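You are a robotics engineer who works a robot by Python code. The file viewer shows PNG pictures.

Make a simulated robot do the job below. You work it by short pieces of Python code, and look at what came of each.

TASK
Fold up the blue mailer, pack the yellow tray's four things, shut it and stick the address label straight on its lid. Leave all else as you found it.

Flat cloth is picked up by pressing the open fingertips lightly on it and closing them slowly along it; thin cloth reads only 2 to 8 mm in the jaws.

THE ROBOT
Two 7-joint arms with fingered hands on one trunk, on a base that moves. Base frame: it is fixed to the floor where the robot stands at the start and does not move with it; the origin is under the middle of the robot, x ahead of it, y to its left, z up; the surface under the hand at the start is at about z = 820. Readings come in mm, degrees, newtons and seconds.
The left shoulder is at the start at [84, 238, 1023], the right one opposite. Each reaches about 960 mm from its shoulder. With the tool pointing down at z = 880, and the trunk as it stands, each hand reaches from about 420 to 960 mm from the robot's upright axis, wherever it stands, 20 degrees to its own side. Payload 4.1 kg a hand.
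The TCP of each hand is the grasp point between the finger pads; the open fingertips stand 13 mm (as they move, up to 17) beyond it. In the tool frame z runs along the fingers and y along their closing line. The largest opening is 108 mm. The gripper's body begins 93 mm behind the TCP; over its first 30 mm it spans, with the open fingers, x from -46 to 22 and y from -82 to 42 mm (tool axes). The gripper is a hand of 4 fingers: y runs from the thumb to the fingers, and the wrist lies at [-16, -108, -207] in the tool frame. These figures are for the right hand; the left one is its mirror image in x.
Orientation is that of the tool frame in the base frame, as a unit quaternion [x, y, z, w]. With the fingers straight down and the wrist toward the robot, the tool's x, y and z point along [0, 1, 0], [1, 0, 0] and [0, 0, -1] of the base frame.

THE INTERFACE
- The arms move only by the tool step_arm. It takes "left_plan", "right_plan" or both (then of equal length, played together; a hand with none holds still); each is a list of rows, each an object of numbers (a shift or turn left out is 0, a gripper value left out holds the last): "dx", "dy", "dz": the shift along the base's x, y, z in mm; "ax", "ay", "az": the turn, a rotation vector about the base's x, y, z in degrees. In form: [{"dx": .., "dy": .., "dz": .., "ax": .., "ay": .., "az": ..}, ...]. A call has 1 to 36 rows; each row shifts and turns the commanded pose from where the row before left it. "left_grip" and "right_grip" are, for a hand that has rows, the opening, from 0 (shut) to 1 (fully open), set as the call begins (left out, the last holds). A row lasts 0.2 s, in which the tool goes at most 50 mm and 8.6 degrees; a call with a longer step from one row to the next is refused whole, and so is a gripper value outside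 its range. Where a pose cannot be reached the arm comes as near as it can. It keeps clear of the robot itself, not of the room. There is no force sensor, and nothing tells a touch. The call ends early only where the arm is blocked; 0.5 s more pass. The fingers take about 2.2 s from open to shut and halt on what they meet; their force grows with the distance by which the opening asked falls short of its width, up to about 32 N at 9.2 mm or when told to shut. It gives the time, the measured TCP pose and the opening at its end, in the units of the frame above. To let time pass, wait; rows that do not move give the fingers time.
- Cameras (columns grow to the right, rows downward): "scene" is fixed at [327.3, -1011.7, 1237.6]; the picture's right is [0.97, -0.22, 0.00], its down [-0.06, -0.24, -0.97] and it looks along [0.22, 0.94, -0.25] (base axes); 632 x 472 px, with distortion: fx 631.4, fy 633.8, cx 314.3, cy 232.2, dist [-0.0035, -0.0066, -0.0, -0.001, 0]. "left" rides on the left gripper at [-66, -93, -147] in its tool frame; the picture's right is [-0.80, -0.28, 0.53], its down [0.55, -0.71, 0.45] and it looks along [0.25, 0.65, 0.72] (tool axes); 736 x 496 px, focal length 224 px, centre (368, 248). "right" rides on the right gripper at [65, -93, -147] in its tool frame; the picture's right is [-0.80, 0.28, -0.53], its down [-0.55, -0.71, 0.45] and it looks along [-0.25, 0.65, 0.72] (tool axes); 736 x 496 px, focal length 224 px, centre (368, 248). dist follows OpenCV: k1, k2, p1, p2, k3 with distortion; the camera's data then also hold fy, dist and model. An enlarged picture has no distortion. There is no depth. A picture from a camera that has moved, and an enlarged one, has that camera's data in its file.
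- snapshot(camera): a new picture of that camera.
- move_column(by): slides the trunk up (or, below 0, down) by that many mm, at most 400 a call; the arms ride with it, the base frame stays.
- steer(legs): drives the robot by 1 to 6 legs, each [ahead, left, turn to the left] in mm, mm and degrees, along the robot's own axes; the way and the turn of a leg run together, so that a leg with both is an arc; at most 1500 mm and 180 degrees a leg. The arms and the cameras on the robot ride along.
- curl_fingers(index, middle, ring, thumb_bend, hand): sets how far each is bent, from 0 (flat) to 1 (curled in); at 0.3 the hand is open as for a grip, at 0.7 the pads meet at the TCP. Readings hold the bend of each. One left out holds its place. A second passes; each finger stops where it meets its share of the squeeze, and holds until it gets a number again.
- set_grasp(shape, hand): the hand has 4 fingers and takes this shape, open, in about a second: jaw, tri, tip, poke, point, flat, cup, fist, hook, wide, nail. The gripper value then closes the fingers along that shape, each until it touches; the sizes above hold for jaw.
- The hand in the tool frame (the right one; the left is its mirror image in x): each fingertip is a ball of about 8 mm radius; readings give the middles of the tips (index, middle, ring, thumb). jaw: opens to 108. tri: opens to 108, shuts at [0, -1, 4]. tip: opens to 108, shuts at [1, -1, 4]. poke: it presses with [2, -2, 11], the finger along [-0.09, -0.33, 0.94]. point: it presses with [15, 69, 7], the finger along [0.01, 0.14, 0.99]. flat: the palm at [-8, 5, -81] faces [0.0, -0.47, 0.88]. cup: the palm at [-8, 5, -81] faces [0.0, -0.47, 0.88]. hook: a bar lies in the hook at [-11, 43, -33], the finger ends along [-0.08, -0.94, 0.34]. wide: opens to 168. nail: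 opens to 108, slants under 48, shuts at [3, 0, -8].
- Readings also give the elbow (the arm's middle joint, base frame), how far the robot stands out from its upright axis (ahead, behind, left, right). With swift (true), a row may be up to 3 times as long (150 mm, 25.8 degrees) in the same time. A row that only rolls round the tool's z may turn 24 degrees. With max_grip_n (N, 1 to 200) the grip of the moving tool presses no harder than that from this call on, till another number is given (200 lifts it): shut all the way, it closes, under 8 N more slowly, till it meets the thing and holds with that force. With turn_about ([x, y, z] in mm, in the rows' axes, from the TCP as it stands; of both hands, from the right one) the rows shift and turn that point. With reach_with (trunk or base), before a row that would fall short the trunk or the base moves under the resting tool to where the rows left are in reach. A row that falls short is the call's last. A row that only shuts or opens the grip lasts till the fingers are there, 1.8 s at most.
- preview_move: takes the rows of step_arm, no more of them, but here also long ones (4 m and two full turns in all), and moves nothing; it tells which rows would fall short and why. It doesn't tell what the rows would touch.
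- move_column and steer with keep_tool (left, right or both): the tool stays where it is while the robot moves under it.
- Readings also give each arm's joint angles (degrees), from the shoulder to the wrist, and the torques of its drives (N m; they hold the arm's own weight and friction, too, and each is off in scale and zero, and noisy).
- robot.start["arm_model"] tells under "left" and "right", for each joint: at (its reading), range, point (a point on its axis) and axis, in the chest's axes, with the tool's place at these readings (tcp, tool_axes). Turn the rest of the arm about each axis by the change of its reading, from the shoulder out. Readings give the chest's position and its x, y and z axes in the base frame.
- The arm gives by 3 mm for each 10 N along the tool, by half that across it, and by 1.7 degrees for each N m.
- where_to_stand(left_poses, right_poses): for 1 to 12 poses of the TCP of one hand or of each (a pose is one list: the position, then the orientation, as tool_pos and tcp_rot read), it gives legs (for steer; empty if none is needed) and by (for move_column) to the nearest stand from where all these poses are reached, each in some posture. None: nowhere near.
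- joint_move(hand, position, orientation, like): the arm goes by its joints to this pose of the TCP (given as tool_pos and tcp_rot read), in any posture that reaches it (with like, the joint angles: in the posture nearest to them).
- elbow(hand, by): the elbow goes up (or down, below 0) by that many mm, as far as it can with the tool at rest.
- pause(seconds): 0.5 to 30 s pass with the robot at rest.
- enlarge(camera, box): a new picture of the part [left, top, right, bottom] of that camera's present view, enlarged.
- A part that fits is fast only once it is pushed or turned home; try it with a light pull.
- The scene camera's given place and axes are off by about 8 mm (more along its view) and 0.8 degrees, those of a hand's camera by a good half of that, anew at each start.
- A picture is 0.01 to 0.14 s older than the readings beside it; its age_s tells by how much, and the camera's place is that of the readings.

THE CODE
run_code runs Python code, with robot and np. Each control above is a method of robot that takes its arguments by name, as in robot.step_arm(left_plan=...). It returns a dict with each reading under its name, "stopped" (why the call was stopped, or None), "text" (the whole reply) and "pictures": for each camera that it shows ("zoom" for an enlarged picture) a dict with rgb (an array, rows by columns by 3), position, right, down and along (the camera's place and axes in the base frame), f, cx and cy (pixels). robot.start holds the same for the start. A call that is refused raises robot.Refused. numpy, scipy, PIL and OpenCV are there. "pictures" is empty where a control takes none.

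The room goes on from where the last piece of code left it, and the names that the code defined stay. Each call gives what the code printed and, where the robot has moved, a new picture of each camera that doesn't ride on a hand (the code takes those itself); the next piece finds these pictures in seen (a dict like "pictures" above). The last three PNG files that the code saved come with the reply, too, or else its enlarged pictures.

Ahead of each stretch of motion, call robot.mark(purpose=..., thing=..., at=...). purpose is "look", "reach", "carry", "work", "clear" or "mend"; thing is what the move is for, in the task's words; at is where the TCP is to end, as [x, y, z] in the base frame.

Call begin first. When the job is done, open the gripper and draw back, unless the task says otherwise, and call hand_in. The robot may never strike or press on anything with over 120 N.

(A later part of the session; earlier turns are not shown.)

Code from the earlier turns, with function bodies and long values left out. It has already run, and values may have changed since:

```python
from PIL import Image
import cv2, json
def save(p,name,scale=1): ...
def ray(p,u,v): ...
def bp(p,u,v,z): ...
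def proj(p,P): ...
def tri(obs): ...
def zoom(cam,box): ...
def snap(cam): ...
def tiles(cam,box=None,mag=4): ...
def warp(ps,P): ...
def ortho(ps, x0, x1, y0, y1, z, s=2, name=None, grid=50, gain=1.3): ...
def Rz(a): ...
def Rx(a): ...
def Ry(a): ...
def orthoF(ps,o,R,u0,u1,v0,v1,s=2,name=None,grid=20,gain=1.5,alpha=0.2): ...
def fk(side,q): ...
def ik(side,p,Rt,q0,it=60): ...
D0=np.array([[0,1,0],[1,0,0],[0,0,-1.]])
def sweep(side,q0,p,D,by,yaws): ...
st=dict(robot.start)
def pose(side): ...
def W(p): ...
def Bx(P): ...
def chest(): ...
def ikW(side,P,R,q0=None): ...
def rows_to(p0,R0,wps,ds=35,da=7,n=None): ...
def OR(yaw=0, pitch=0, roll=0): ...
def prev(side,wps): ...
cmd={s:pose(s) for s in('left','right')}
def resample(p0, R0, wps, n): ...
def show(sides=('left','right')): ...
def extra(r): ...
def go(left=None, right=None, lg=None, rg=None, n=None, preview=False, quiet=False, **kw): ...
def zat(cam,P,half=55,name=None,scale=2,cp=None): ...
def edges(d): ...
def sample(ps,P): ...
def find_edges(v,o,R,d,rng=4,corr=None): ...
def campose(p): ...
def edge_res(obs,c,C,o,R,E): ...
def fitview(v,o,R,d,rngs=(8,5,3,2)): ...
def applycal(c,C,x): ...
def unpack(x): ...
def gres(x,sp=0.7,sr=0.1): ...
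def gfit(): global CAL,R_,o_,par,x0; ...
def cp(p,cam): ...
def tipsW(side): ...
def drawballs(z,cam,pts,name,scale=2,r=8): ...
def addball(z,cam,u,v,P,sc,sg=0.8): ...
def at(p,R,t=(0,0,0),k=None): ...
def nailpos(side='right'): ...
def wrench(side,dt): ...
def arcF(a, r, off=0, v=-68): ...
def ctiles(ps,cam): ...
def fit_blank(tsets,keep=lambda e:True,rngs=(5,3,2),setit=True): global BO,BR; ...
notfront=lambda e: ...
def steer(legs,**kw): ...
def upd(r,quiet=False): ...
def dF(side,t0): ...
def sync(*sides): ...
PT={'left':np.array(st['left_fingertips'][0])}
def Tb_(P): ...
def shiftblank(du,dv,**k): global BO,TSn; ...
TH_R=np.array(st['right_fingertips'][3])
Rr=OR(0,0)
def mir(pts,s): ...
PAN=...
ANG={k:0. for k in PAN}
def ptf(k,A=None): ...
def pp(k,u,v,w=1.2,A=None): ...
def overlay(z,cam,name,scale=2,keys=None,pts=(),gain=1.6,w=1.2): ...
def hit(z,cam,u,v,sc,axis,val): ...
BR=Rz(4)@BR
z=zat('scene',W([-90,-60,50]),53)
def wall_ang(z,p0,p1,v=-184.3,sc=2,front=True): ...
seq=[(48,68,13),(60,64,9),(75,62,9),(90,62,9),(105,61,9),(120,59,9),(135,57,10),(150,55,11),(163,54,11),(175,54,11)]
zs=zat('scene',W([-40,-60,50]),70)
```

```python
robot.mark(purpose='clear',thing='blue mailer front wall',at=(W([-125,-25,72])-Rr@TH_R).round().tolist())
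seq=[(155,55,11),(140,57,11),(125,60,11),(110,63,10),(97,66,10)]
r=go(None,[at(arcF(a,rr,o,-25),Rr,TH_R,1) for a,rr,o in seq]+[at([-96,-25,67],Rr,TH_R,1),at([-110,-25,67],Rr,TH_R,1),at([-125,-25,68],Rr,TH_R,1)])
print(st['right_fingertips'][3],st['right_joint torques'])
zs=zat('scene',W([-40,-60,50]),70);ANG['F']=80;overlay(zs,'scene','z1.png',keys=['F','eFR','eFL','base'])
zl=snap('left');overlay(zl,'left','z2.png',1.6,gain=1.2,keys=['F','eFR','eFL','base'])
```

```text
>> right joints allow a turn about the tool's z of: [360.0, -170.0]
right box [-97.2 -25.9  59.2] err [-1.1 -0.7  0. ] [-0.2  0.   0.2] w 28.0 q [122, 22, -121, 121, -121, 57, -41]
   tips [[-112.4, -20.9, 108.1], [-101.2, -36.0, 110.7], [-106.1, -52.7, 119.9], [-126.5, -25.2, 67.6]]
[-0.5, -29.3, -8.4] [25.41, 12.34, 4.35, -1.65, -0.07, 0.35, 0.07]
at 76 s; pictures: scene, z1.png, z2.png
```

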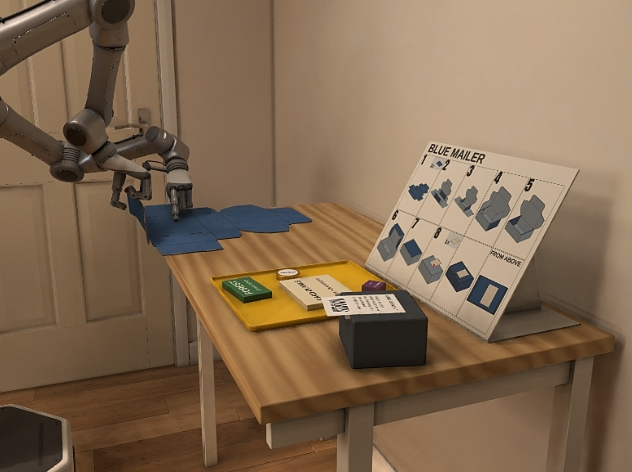

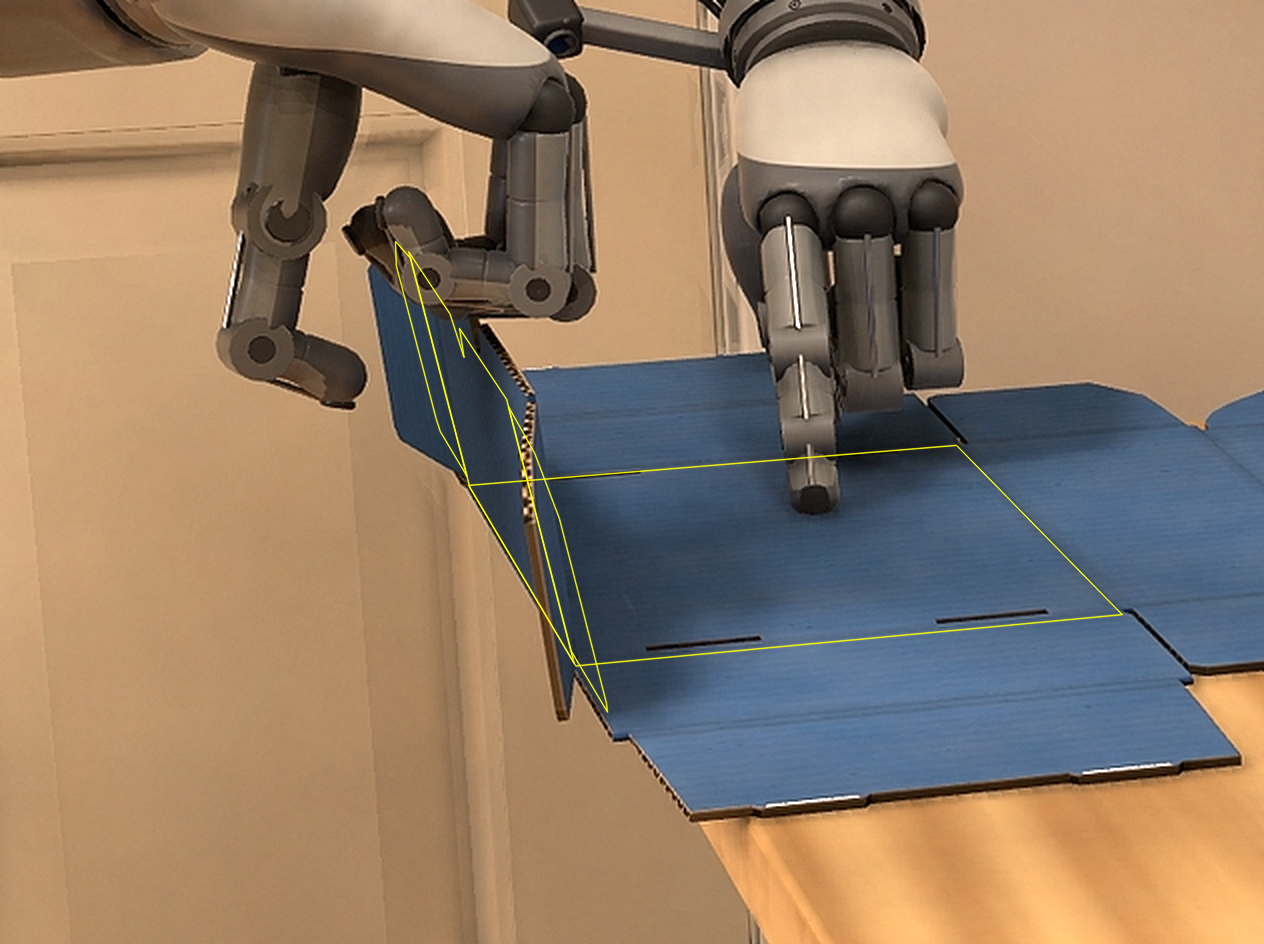

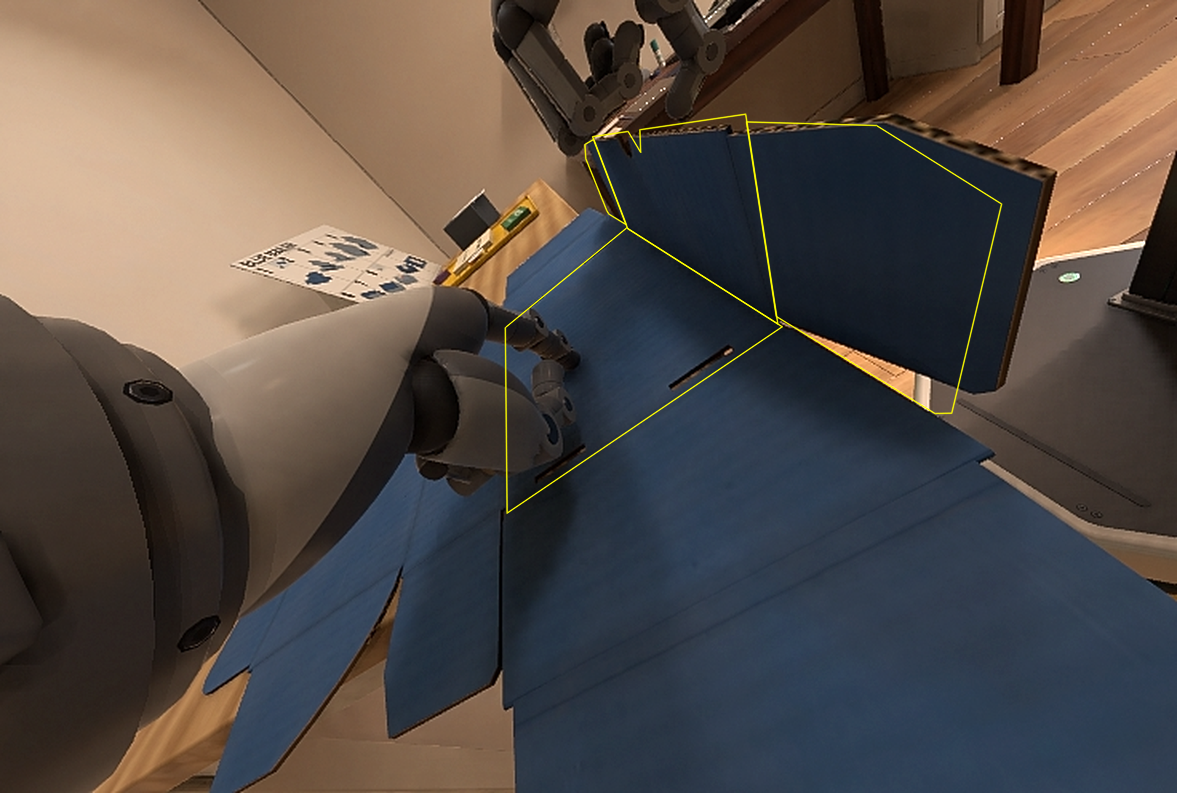

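```python
ANG.update(F=85,eFR=-11,eFL=-11)
def hand_caps(side,shape):
    m=1 if side=='right' else -1
    C=[]
    def ch(pts,r,name):
        for a,b in zip(pts[:-1],pts[1:]): C.append((np.array(a,float)*[m,1,1],np.array(b,float)*[m,1,1],r,name))
    MCP=[(8,38,-90),(-14,38,-92),(-35,31,-82)]
    curl=[[MCP[0],(6,33,-42),(5,4,-37),(4,-15,-49)],[MCP[1],(-12,36,-40),(-11,4,-38),(-10,-5,-55)],[MCP[2],(-31,27,-38),(-29,-2,-42),(-27,-9,-63)]]
    opn=[[MCP[0],(9,66,-48),(9,67,-18),(9,61,4)],[MCP[1],(-11,68,-48),(-10,68,-18),(-10,62,4)],[MCP[2],(-31,62,-46),(-29,66,-20),(-28,62,0)]]
    if shape=='point':
        F=[[MCP[0],(12,62,-48),(14,67,-20),(15.4,67,0)],curl[1],curl[2]];T=[(6,-28,-102),(10,-6,-60),(10,14,-31),(11,35,-29)]
    elif shape=='hook':
        F=curl;T=[(4,-35,-100),(0,-42,-47),(-1,-49,-14),(-1,-29,-9)]
    elif shape=='jaw':
        F=opn;T=[(4,-38,-100),(-2,-52,-50),(-5,-60,-19),(-7,-61,2)]
    for f,n in zip(F,('index','middle','ring')): ch(f,9,n)
    ch(T[:2],15,'thumb');ch(T[1:],9,'thumb')
    for x in(6,-14,-33): ch([(x,28,-96),(x*0.6-6,-50,-135)],17,'palm')
    ch([(-16,-62,-148),(-16,-75,-164)],38,'wrist');ch([(-16,-90,-184),(-16,-108,-207)],48,'wrist')
    ch([(10,-75,-160),(62,-93,-150)],7,'cam');ch([(66,-97,-152),(67,-98,-153)],17,'cam')
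    return C
def spheres(side,shape,p,R):
    out=[]
    for a,b,r,n in hand_caps(side,shape):
        for t in np.linspace(0,1,max(2,int(np.linalg.norm(b-a)/7))): out.append((Bx(p+R@(a+t*(b-a))),r,n))
    return out
from matplotlib.path import Path as MP
def pdist(k,P,A=None):
    R,t=ptf(k,A);q=(P-t)@R;poly=np.array(PAN[k][3],float);ins=MP(poly).contains_points(q[:,:2])
    a=poly;b=np.roll(poly,-1,0);d=b-a
    s=np.clip(((q[:,None,:2]-a)*d).sum(-1)/(d*d).sum(-1),0,1);e=np.linalg.norm(q[:,None,:2]-a-s[...,None]*d,axis=-1).min(1)
    return np.hypot(np.where(ins,0,e),q[:,2]-1.2)-1.2
def tdist(P):
    q=np.array([Tb_(W(p)) for p in P]);lo=np.array([-189,-770,-38]);hi=np.array([398,312,0])
    d=np.maximum(lo-q,q-hi);return np.linalg.norm(np.maximum(d,0),axis=1)+np.minimum(d.max(1),0)
def clash(side,shape,p,R,A=None,lim=6,skip=()):
    S=spheres(side,shape,p,R);P=np.array([s[0] for s in S]);r=np.array([s[1] for s in S]);N=[s[2] for s in S];out=[]
    for k in list(PAN)+['table']:
        if k in skip: continue
        d=(tdist(P) if k=='table' else pdist(k,P,A))-r
        for n in dict.fromkeys(N):
            dm=min(x for x,nn in zip(d,N) if nn==n)
            if dm<lim: out.append(f'{n}/{k}:{dm:.0f}')
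    return ' '.join(out)
def drawhand(z,cam,items,name,scale=2):
    q=cp(z,cam);im=np.ascontiguousarray(np.clip(np.array(Image.fromarray(z['rgb']).resize((int(z['rgb'].shape[1]*scale),int(z['rgb'].shape[0]*scale)),Image.LANCZOS))*1.5,0,255).astype(np.uint8))
    for side,shape in items:
        for a,b,r,n in hand_caps(side,shape):
            p,R=pose(side)
            for X in(a,b):
                P=p+R@X;d=(P-q['position'])@q['along'];cv2.circle(im,tuple(np.round(proj(q,P)*scale).astype(int).tolist()),int(r*q['f']/d*scale),(0,255,0),1)
    Image.fromarray(im).save(name)
z=zoom('scene',[60,100,240,250]);drawhand(z,'scene',[('right','hook'),('left','point')],'z1.png')
z=zat('right',pose('left')[0]+[0,0,70],200);drawhand(z,'right',[('left','point')],'z2.png',1.6)
```

```text
Traceback (most recent call last):
  File "code50", line 28, in <module>
    from matplotlib.path import Path as MP
ModuleNotFoundError: No module named 'matplotlib'
at 76 s; pictures: none, as the robot has not moved
```

```python
def inpoly(poly,q):
    a=poly;b=np.roll(poly,-1,0);x=q[:,None,0];y=q[:,None,1]
    c=((a[:,1]>y)!=(b[:,1]>y))&(x<(b[:,0]-a[:,0])*(y-a[:,1])/np.where(b[:,1]==a[:,1],1e-9,b[:,1]-a[:,1])+a[:,0])
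    return c.sum(1)%2==1
def pdist(k,P,A=None):
    R,t=ptf(k,A);q=(P-t)@R;poly=np.array(PAN[k][3],float);ins=inpoly(poly,q)
    a=poly;b=np.roll(poly,-1,0);d=b-a
    s=np.clip(((q[:,None,:2]-a)*d).sum(-1)/(d*d).sum(-1),0,1);e=np.linalg.norm(q[:,None,:2]-a-s[...,None]*d,axis=-1).min(1)
    return np.hypot(np.where(ins,0,e),q[:,2]-1.2)-1.2
def tdist(P):
    q=np.array([Tb_(W(p)) for p in P]);lo=np.array([-189,-770,-38]);hi=np.array([398,312,0])
    d=np.maximum(lo-q,q-hi);return np.linalg.norm(np.maximum(d,0),axis=1)+np.minimum(d.max(1),0)
def clash(side,shape,p,R,A=None,lim=6,skip=()):
    S=spheres(side,shape,p,R);P=np.array([s[0] for s in S]);r=np.array([s[1] for s in S]);N=[s[2] for s in S];out=[]
    for k in list(PAN)+['table']:
        if k in skip: continue
        d=(tdist(P) if k=='table' else pdist(k,P,A))-r
        for n in dict.fromkeys(N):
            dm=min(x for x,nn in zip(d,N) if nn==n)
            if dm<lim: out.append(f'{n}/{k}:{dm:.0f}')
    return ' '.join(out)
def drawhand(z,cam,items,name,scale=2):
    q=cp(z,cam);im=np.ascontiguousarray(np.clip(np.array(Image.fromarray(z['rgb']).resize((int(z['rgb'].shape[1]*scale),int(z['rgb'].shape[0]*scale)),Image.LANCZOS))*1.5,0,255).astype(np.uint8))
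    for side,shape in items:
        for a,b,r,n in hand_caps(side,shape):
            p,R=pose(side)
            for X in(a,b):
                P=p+R@X;d=(P-q['position'])@q['along'];cv2.circle(im,tuple(np.round(proj(q,P)*scale).astype(int).tolist()),int(r*q['f']/d*scale),(0,255,0),1)
    Image.fromarray(im).save(name)
z=zoom('scene',[60,100,240,250]);drawhand(z,'scene',[('right','hook'),('left','point')],'z1.png')
z=zat('right',pose('left')[0]+[0,0,70],200);drawhand(z,'right',[('left','point')],'z2.png',1.6)
```

```text
at 76 s; pictures: z1.png, z2.png
```

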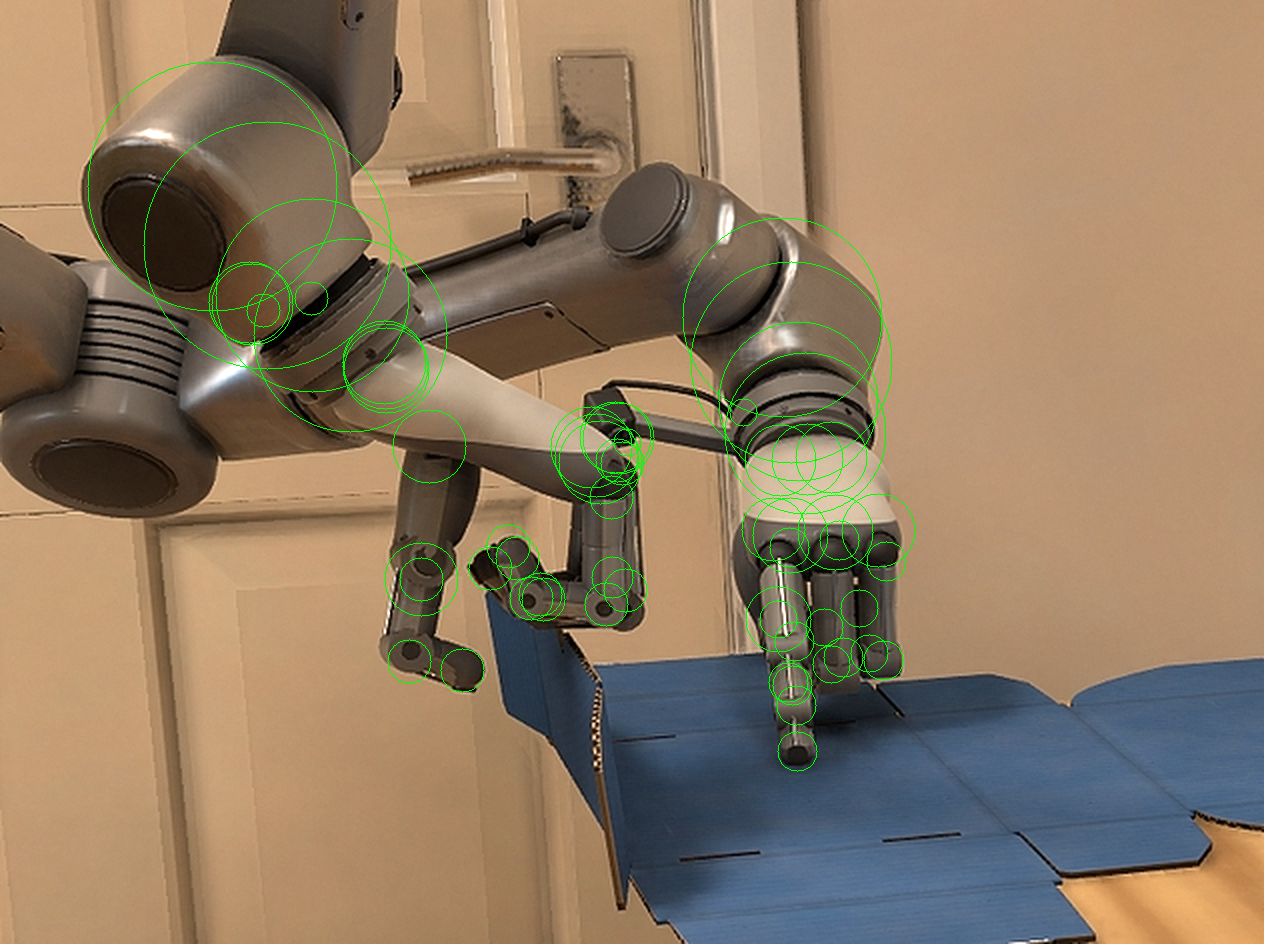

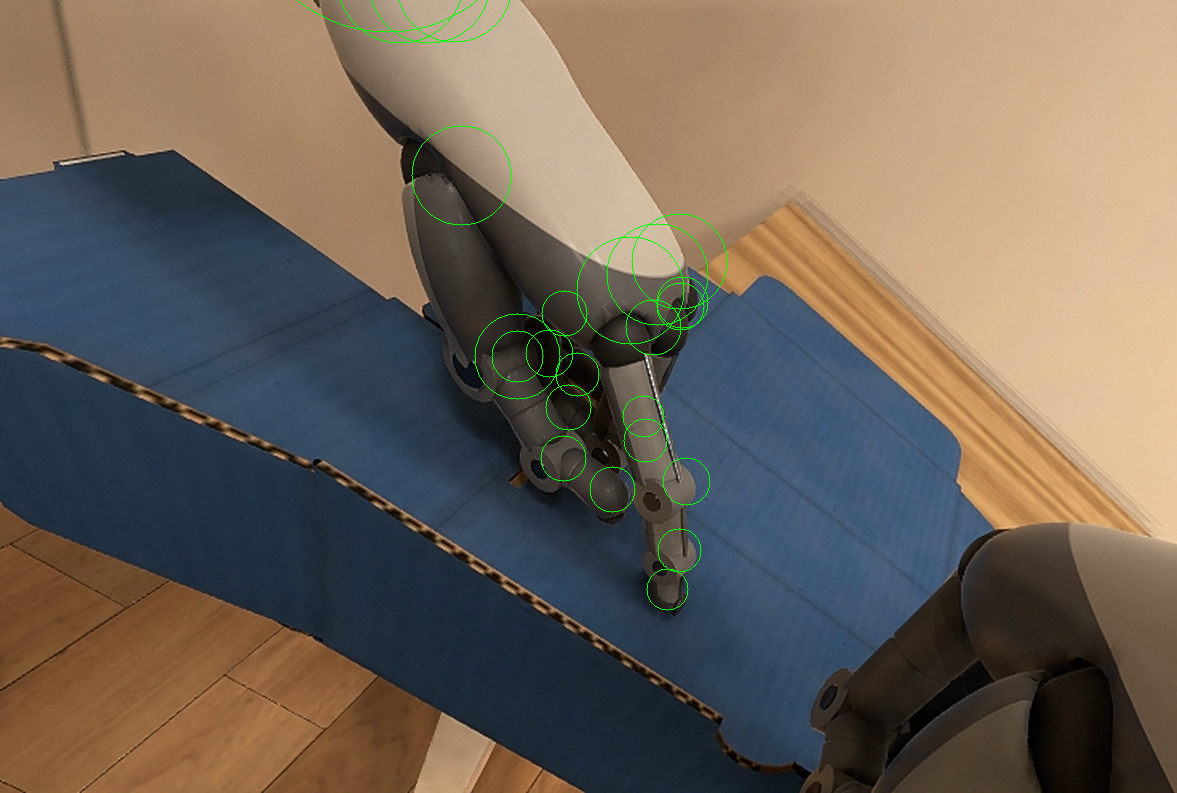

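```python
def arcB(a,r,v,off=9):
    a=np.radians(a);return [76.3+r*np.cos(a)+off*np.sin(a),v,1.2+r*np.sin(a)-off*np.cos(a)]
def OR2(yaw,pitch,lean=0,tv=0):  # lean>0: top of the hand leans away from the robot (about v); tv: about u
    return BR@Rx(tv)@Ry(lean)@Rz(yaw)@Ry(-pitch)@D0
def ikpath(side,wps,shape=None,angs=None,dbase=(0,0,0),q0=None,skip=()):
    q=st[side+'_joint angles'] if q0 is None else q0;c,C=chest();c=c+BR@np.array(dbase,float)
    for i,w in enumerate(wps):
        q,e,mg=ik(side,C.T@(w[0]-c),C.T@w[1],q)
        A=dict(ANG);A.update(angs[i] if angs else {})
        el=Bx(c+C@fk(side,q)[2][3]).round()
        print(Bx(w[0]).round().astype(int),np.round(q).astype(int),'e',round(e,1),'mg',round(mg),'elb',el,clash(side,shape,w[0],w[1],A,skip=skip) if shape else '')
    return q
print(Bx(np.r_[st['robot x, y, heading'][:2],820]))
P_=PT['left']
Lp=[at([17,40,60],OR2(-90,12),P_),at([120,190,90],OR2(-80,35),P_),at([200,200,10],OR2(-72,58),P_),at([200,195,-24],OR2(-72,62),P_),at([200,140,-22],OR2(-72,62),P_),
 at(arcB(20,124,138),OR2(-78,60,5),P_),at(arcB(45,124,130),OR2(-90,55,18),P_),at(arcB(60,110,95),OR2(-98,45,32),P_),at(arcB(72,64,80),OR2(-100,32,36),P_),at(arcB(90,60,72),OR2(-97,22,20),P_),at(arcB(118,58,72),OR2(-92,15,4),P_),at(arcB(142,56,72),OR2(-90,12,-8),P_)]
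Aa=[{},{},{},{},{},dict(B=18),dict(B=42,lid=5),dict(B=58,lid=5),dict(B=72),dict(B=90),dict(B=118),dict(B=142)]
ikpath('left',Lp,'point',Aa,(95,0,0))
IDX=np.array([9,61,4.])
Rp=[at([-20,0,100],OR2(0,5),IDX),at([15,29,9],OR2(0,5),IDX),at([15,29,9],OR2(0,5),IDX),at([15,29,9],OR2(0,5),IDX),at([-45,29,18],OR2(0,5),IDX)]
ikpath('right',Rp,'jaw',[{},{},dict(B=110),dict(B=120),dict(B=142)],(95,0,0));
```

```text
[-5.74482691e+02 -8.63701275e+00 -5.00000000e-01]
[ 32 106  46] [ 38  55 -40 122  93 -59 -32] e 0.0 mg 22 elb [-184.  505.  192.] 
[126 247  52] [ 24  44  -4  93 112 -77 -61] e 0.0 mg 38 elb [-234.  480.  111.] 
[204 239 -47] [ 33  22  19  50 105 -91 -91] e 0.0 mg 24 elb [-163.  359.   75.] 
[205 230 -83] [  44   21   36   23   89 -100 -108] e 4.0 mg 15 elb [-114.  345.  118.] 
[205 175 -81] [ 36  15  24  42 100 -92 -99] e 0.0 mg 23 elb [-149.  315.   70.] index/dL:4 index/table:4
[199 174 -23] [ 34  20  13  56 107 -89 -82] e 0.0 mg 26 elb [-161.  338.   68.] index/dL:-6
[168 169  26] [ 37  25   4  60 114 -94 -63] e 0.0 mg 21 elb [-146.  364.   93.] index/dL:-10
[133 140  40] [ 39  27  -7  62 119 -97 -49] e 0.0 mg 18 elb [-132.  368.  110.] index/lid:-2 index/dL:2
[104 133  16] [ 42  31 -19  63 120 -98 -48] e 0.0 mg 17 elb [-122.  378.  128.] index/B:-1 index/lid:5
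[ 98 132  30] [ 42  40 -29  84 115 -85 -50] e 0.0 mg 30 elb [-135.  429.  154.] index/B:-1
[ 73 136  38] [ 38  51 -34 108 104 -68 -45] e 0.0 mg 36 elb [-174.  490.  179.] index/B:-1
[ 55 138  31] [ 35  58 -39 121  91 -55 -41] e 0.0 mg 23 elb [-205.  521.  194.] index/B:-1
[-81  -9  99] [ 116   22 -103  133 -121   81  -38] e 0.0 mg 11 elb [ -44. -196.  530.] 
[-46  20   8] [ 106   14 -110  120 -131   80  -39] e 0.0 mg 24 elb [ -22. -169.  447.] index/base:-2 middle/base:-2 ring/base:2 thumb/F:-2 index/table:0 middle/table:0 ring/table:4
[-46  20   8] [ 106   14 -110  120 -131   80  -40] e 0.0 mg 24 elb [ -22. -169.  447.] index/base:-2 middle/base:-2 ring/base:2 thumb/F:-2 index/table:0 middle/table:0 ring/table:4
[-46  20   8] [ 106   14 -110  120 -131   80  -40] e 0.0 mg 24 elb [ -22. -169.  447.] index/base:-2 middle/base:-2 ring/base:2 thumb/F:-2 index/table:0 middle/table:0 ring/table:4
[-106   20   17] [ 112    6 -110  126 -126   83  -27] e 0.0 mg 18 elb [ -43. -107.  465.] index/lid:-2 middle/lid:-3 palm/lid:-7 palm/T:-0 wrist/T:-5
at 76 s; pictures: none, as the robot has not moved
```

```python
PT['right']=PT['left']*[-1,1,1]
Lp=[at([17,40,60],OR2(-90,12),P_),at([120,190,90],OR2(-75,35),P_),at([200,200,10],OR2(-62,50),P_),at([195,190,-24],OR2(-62,54),P_),at([205,142,-22],OR2(-62,54),P_),
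 at(arcB(20,127,138),OR2(-72,54,5),P_),at(arcB(45,124,130),OR2(-88,52,20),P_),at(arcB(60,110,95),OR2(-98,42,34),P_)]
ikpath('left',Lp,'point',Aa,(95,0,0))
Q=PT['right']
Rp=[at([10,-10,110],OR2(40,12),Q),at([12,15,7],OR2(45,12),Q),at([12,15,7],OR2(45,12),Q),at([12,15,7],OR2(45,12),Q),at([0,-20,35],OR2(45,12),Q),at([-20,-120,65],OR2(45,12),Q),at([-50,-220,90],OR2(45,12),Q)]
ikpath('right',Rp,'point',[{},{},dict(B=110),dict(B=120),dict(B=120),dict(B=120),dict(B=142)],(95,0,0))
robot.mark(purpose='reach',thing='blue mailer back wall',at=Bx(Lp[4][0]).round().tolist() and Lp[4][0].round().tolist())
r=go([at([17,40,40],OR2(-90,12),P_),at([30,170,90],OR2(-78,30),P_)],[(W([-115,-50,112]),OR2(25,8))])
sync('left','right')
r=upd(robot.set_grasp(shape='point',hand='right'))
T,Rd=steer([[95,0,0]]);sync('left','right');show()
```

```text
[ 32 106  46] [ 38  55 -40 122  93 -59 -32] e 0.0 mg 22 elb [-184.  505.  192.] 
[121 247  52] [ 20  44  -3  98 109 -71 -57] e 0.0 mg 44 elb [-255.  486.  103.] 
[193 245 -41] [ 21  24  11  75 103 -72 -77] e 0.0 mg 43 elb [-234.  380.   37.] 
[190 232 -78] [ 22  20  15  67 103 -76 -86] e 0.0 mg 39 elb [-228.  353.   28.] 
[200 184 -76] [ 23  17  11  70 102 -71 -85] e 0.0 mg 40 elb [-226.  334.   22.] index/dL:-0
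[196 180 -18] [ 28  22   7  71 106 -78 -74] e 0.0 mg 37 elb [-196.  360.   51.] index/dL:-6
[165 172  28] [ 35  27   1  64 114 -91 -59] e 0.0 mg 24 elb [-154.  376.   93.] index/dL:-10
[133 142  43] [ 41  28  -9  61 119 -98 -47] e 0.0 mg 17 elb [-125.  370.  120.] index/lid:-2 index/dL:2
[-30 -64  96] [  73   60  -74  138 -141   60 -112] e 0.0 mg 6 elb [-100. -495.  354.] 
[-23 -42  -7] [  56   52  -72  129 -151   53 -125] e 0.0 mg 13 elb [-116. -487.  242.] index/base:-4 index/table:-2
[-23 -42  -7] [  55   52  -72  129 -151   53 -125] e 0.0 mg 13 elb [-117. -487.  240.] index/base:-4 index/table:-2
[-23 -42  -7] [  55   52  -72  129 -151   53 -125] e 0.0 mg 13 elb [-117. -487.  240.] index/base:-4 palm/lid:-2 index/table:-2
[-35 -77  21] [  54   59  -68  134 -146   52 -128] e 0.0 mg 10 elb [-143. -522.  263.] ring/lid:4 palm/lid:-6 palm/dR:-3
[ -55 -177   51] [  48   80  -63  138 -135   37 -139] e 0.0 mg 6 elb [-241. -598.  332.] 
[ -85 -277   76] [  54  103  -82  134 -107   11 -171] e 0.0 mg 1 elb [-345. -619.  436.] 
  >> left joints allow a turn about the tool's z of: [140.0, -190.0]
  >> right joints allow a turn about the tool's z of: [350.0, -150.0]
left box [ 32.9 230.   57. ] err [-0.1 -0.   0.3] [ 0.4 -0.   0. ] w 104.0 q [25, 48, -10, 100, 108, -69, -54]
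   tips [[30.8, 169.4, 89.9], [36.4, 268.5, 106.4], [50.5, 277.2, 111.5], [25.5, 211.7, 99.3]]
right box [-116.6  -50.9  113.5] err [-1.6 -0.9  1.5] [ 0.1  0.1 -0.1] w 28.0 q [125, 35, -121, 138, -147, 55, -48]
   tips [[-138.3, -56.5, 159.8], [-121.8, -65.0, 164.0], [-119.6, -82.6, 172.4], [-143.7, -64.1, 117.8]]
base [-251.1  587.3    9.6] [-157.3  603.1    9.4]
left box [126.3 230.6  57. ] err [0. 0. 0.] [0. 0. 0.] w 104.0 q [25, 48, -10, 100, 108, -69, -54]
   tips [[124.3, 169.9, 89.8], [129.8, 269.1, 106.5], [143.9, 277.7, 111.6], [118.9, 212.2, 99.3]]
right box [-22.4 -50.2 111.7] err [0. 0. 0.] [0. 0. 0.] w 0.0 q [125, 35, -121, 139, -147, 55, -48]
   tips [[31.3, -8.8, 120.8], [-33.4, -66.7, 171.0], [-30.1, -84.1, 177.5], [0.5, -27.3, 145.3]]
at 81 s; pictures: scene
```

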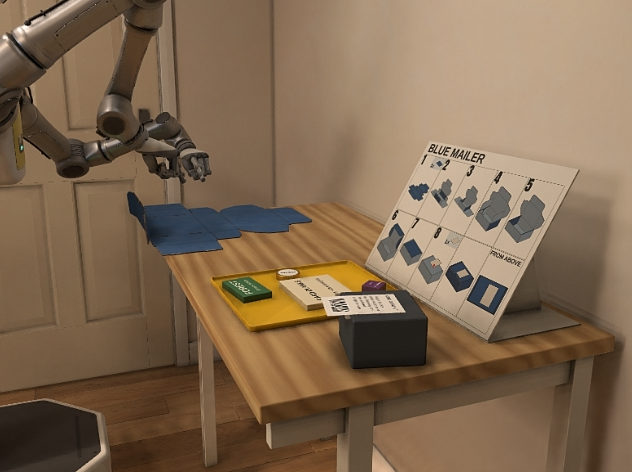

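```python
Rh=OR2(45,12)
Lw=[at([180,205,40],OR2(-66,44),P_,3),at([195,200,-18],OR2(-62,53),P_,3),at([199,180,-27],OR2(-62,54),P_,1),at([205,146,-25],OR2(-62,54),P_,2)]
Rw=[at([8,15,30],Rh,Q,4),at([8,15,12],Rh,Q,2),at([8,15,-0.5],Rh,Q,3)]
r=go(Lw,Rw,preview=True)
if 'every row is in reach' in r['text']:
    robot.mark(purpose='reach',thing='blue mailer back wall',at=Lw[-1][0].round().tolist())
    r=go(Lw,Rw)
    z=zoom('scene',[90,120,340,290]);overlay(z,'scene','z1.png')
    zl=snap('left');overlay(zl,'left','z2.png',1.6,gain=1.2)
    zr=snap('right');overlay(zr,'right','z3.png',1.6,gain=1.2)
```

```text
every row is in reach
left fingertips at the last pose, as now bent (base frame): [[493.0, 870.0, 796.0], [456.0, 961.0, 770.0], [464.0, 976.0, 773.0], [470.0, 907.0, 786.0]]
right fingertips at the last pose, as now bent (base frame): [[320.0, 708.0, 821.0], [291.0, 623.0, 865.0], [302.0, 610.0, 871.0], [301.0, 675.0, 842.0]]
  >> left joints allow a turn about the tool's z of: [110.0, -40.0]
  >> right joints allow a turn about the tool's z of: [360.0, -140.0]
left box [200.2 190.  -79.3] err [ 0.2  1.9 -0.2] [ 0.   0.  -0.1] w 104.0 q [22, 25, -1, 69, 115, -63, -88]
   tips [[206.1, 147.8, -25.0], [185.2, 243.2, -49.6], [195.6, 256.7, -47.2], [189.4, 187.1, -33.9]]
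right box [-27.4 -43.6 -10.9] err [ 0.1 -1.4  3.3] [ 1.3 -0.8  0.1] w 0.0 q [77, 51, -97, 133, -166, 51, -95]
   tips [[9.1, 14.0, 6.2], [-35.7, -67.0, 46.5], [-27.1, -82.6, 52.5], [-17.6, -17.9, 26.3]]
at 84 s; pictures: scene, z1.png, z2.png, z3.png
```

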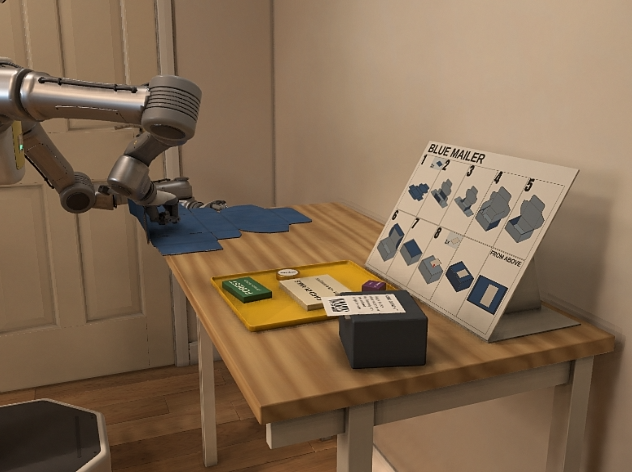

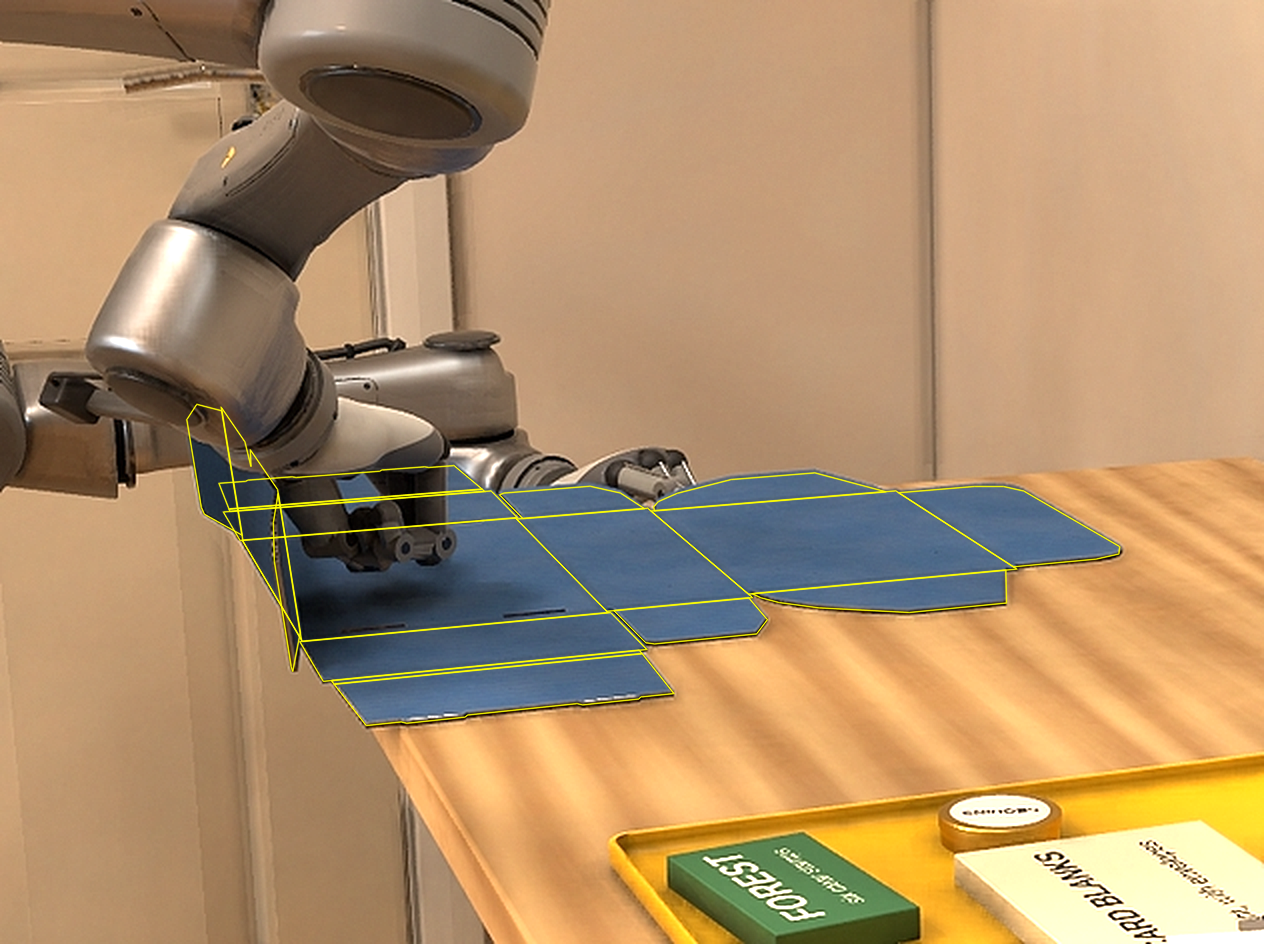

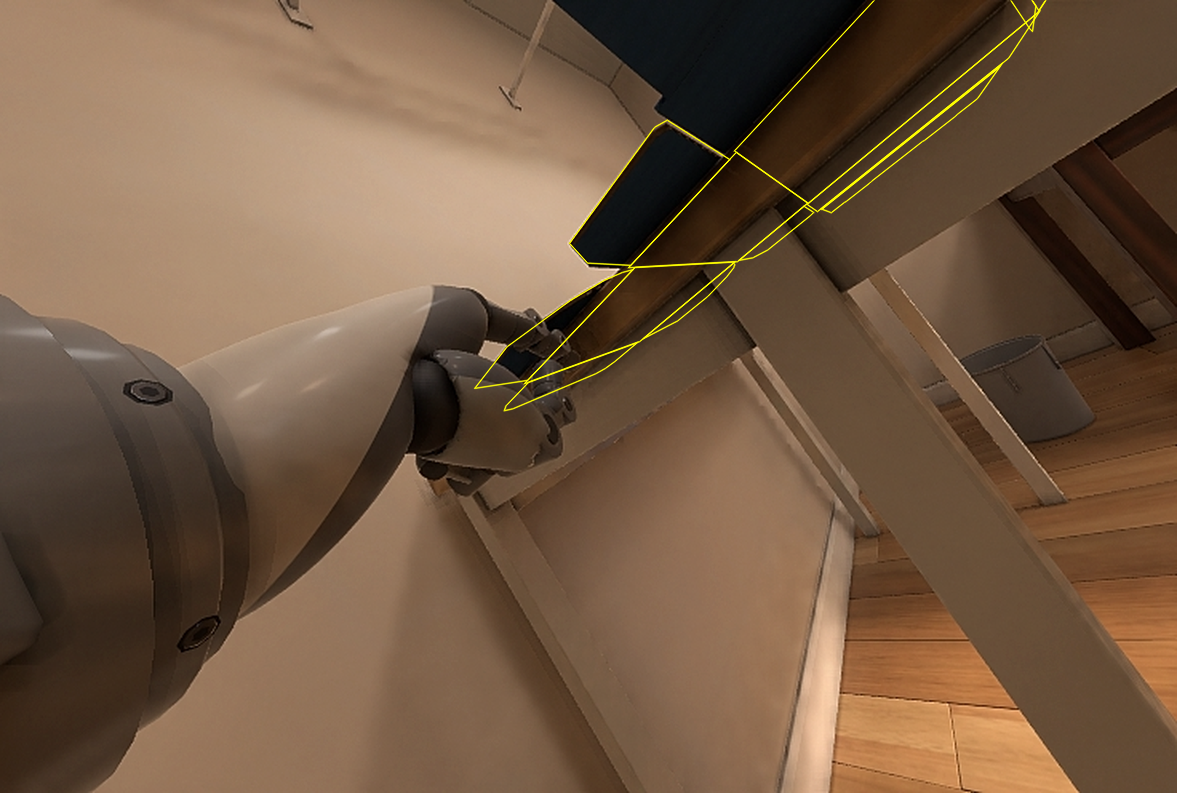

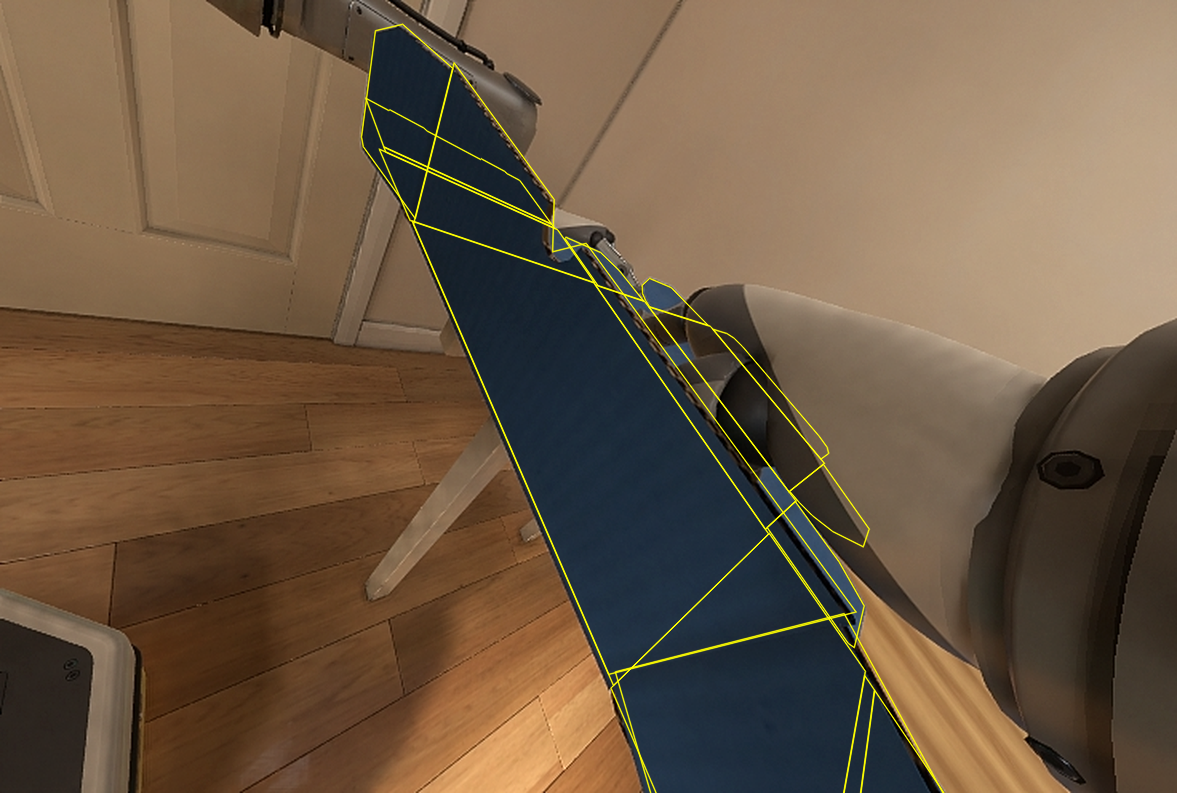

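```python
Lw=[at([204,140,-12],OR2(-63,55),P_,1),at(arcB(8,128,138),OR2(-66,55,2),P_,1),at(arcB(20,127,137),OR2(-72,54,6),P_,2),at(arcB(33,126,134),OR2(-80,53,12),P_,2),at(arcB(46,124,128),OR2(-88,52,20),P_,2)]
for w,a in zip(Lw,(0,7,18,30,42)):
    A=dict(ANG,B=a,dL=15,lid=3);print(Bx(w[0]+w[1]@np.array([-66,-97,-152])).round(),clash('left','point',w[0],w[1],A,lim=25))
pr=(cmd['right'][0]+[0,0,-3],cmd['right'][1])
r=go(Lw,[pr+(1,),pr+(7,)],preview=True)
if 'every row is in reach' in r['text']:
    robot.mark(purpose='work',thing='blue mailer back wall',at=Lw[-1][0].round().tolist())
    r=go(Lw,[pr+(1,),pr+(7,)]);print(st['left_fingertips'][0])
    ANG.update(B=40,lid=5)
    z=zoom('scene',[110,100,340,272]);overlay(z,'scene','z1.png')
    zl=snap('left');overlay(zl,'left','z2.png',1.6,gain=1.2)
```

```text
[ 60. 312. -59.] index/dL:5 index/table:4
[ 68. 317. -32.] index/lid:24 index/dL:-2 index/table:6
[ 79. 330.   5.] index/lid:23 index/dL:-5 thumb/dL:24
[ 93. 342.  42.] index/lid:19 index/dL:-6 thumb/dL:20
[102. 347.  71.] index/lid:13 index/dL:-2 thumb/dL:16
every row is in reach
left fingertips at the last pose, as now bent (base frame): [[460.0, 846.0, 905.0], [458.0, 943.0, 876.0], [472.0, 953.0, 873.0], [453.0, 889.0, 896.0]]
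right fingertips at the last pose, as now bent (base frame): [[321.0, 709.0, 819.0], [291.0, 623.0, 862.0], [302.0, 610.0, 868.0], [301.0, 674.0, 840.0]]
  >> left joints allow a turn about the tool's z of: [40.0, -230.0]
  >> right joints allow a turn about the tool's z of: [360.0, -140.0]
left box [165.4 171.6  29. ] err [ 1.4  1.7 -0.9] [-0.2  0.3  0. ] w 104.0 q [35, 32, -8, 65, 122, -85, -61]
   tips [[170.8, 129.4, 83.2], [185.3, 225.1, 55.2], [200.6, 232.6, 52.2], [170.8, 172.3, 75.4]]
right box [-26.9 -41.1  -9.3] err [0.5 1.2 7.9] [ 1.7 -0.9 -0.2] w 0.0 q [76, 51, -96, 133, -166, 51, -96]
   tips [[10.1, 15.4, 6.9], [-35.4, -64.8, 47.9], [-26.9, -80.5, 53.8], [-17.0, -15.7, 28.0]]
[-15.1, 67.2, 0.6]
at 87 s; pictures: scene, z1.png, z2.png
```

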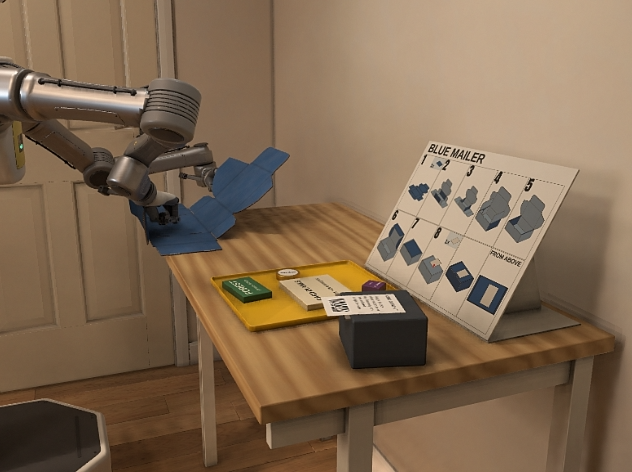

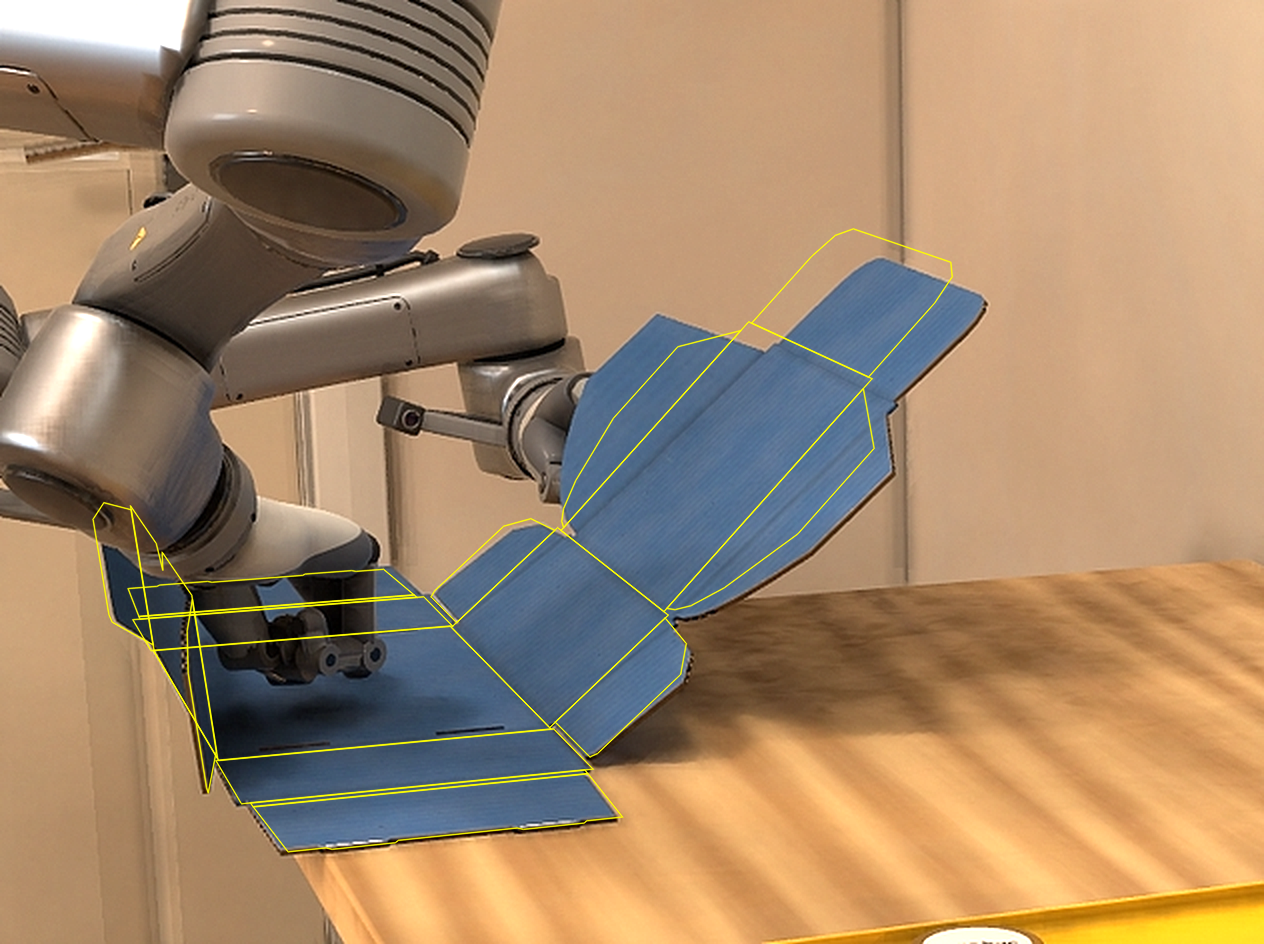

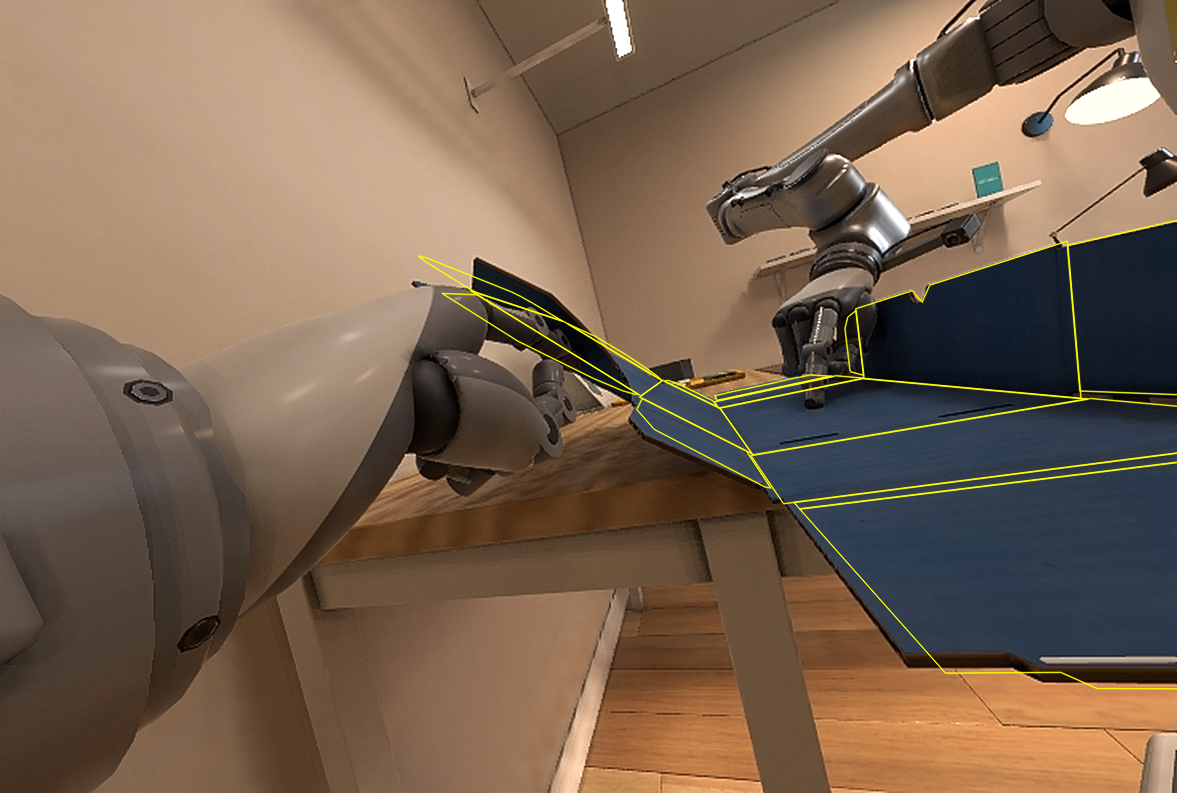

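```python
Lw=[at(arcB(50,116,105),OR2(-94,47,28),P_,2),at(arcB(58,95,88),OR2(-98,40,34),P_,2),at(arcB(70,64,78),OR2(-100,32,36),P_,3),at(arcB(90,61,70),OR2(-97,22,20),P_,3),at(arcB(104,60,66),OR2(-95,18,12),P_,2),at(arcB(118,59,64),OR2(-92,15,4),P_,2)]
r=go(Lw,None,preview=True)
if 'every row is in reach' in r['text']:
    robot.mark(purpose='work',thing='blue mailer back wall',at=Lw[-1][0].round().tolist())
    r=go(Lw,None);print(st['left_fingertips'][0])
    ANG.update(B=110,lid=0,dL=11)
    z=zoom('scene',[70,90,300,272]);overlay(z,'scene','z1.png')
    zl=snap('left');overlay(zl,'left','z2.png',1.6,gain=1.2)
```

```text
every row is in reach
left fingertips at the last pose, as now bent (base frame): [[360.0, 765.0, 878.0], [376.0, 856.0, 915.0], [392.0, 862.0, 920.0], [360.0, 803.0, 897.0]]
  >> left joints allow a turn about the tool's z of: [150.0, -120.0]
left box [ 73.5 127.1  38.9] err [ 0.5 -1.1 -0.3] [ 0.1  0.  -0.1] w 104.0 q [33, 42, -24, 109, 96, -78, -41]
   tips [[57.5, 61.3, 57.8], [89.8, 149.8, 95.0], [105.9, 153.3, 100.2], [64.1, 100.8, 76.4]]
[-14.8, 68.7, -0.1]
at 90 s; pictures: scene, z1.png, z2.png
```

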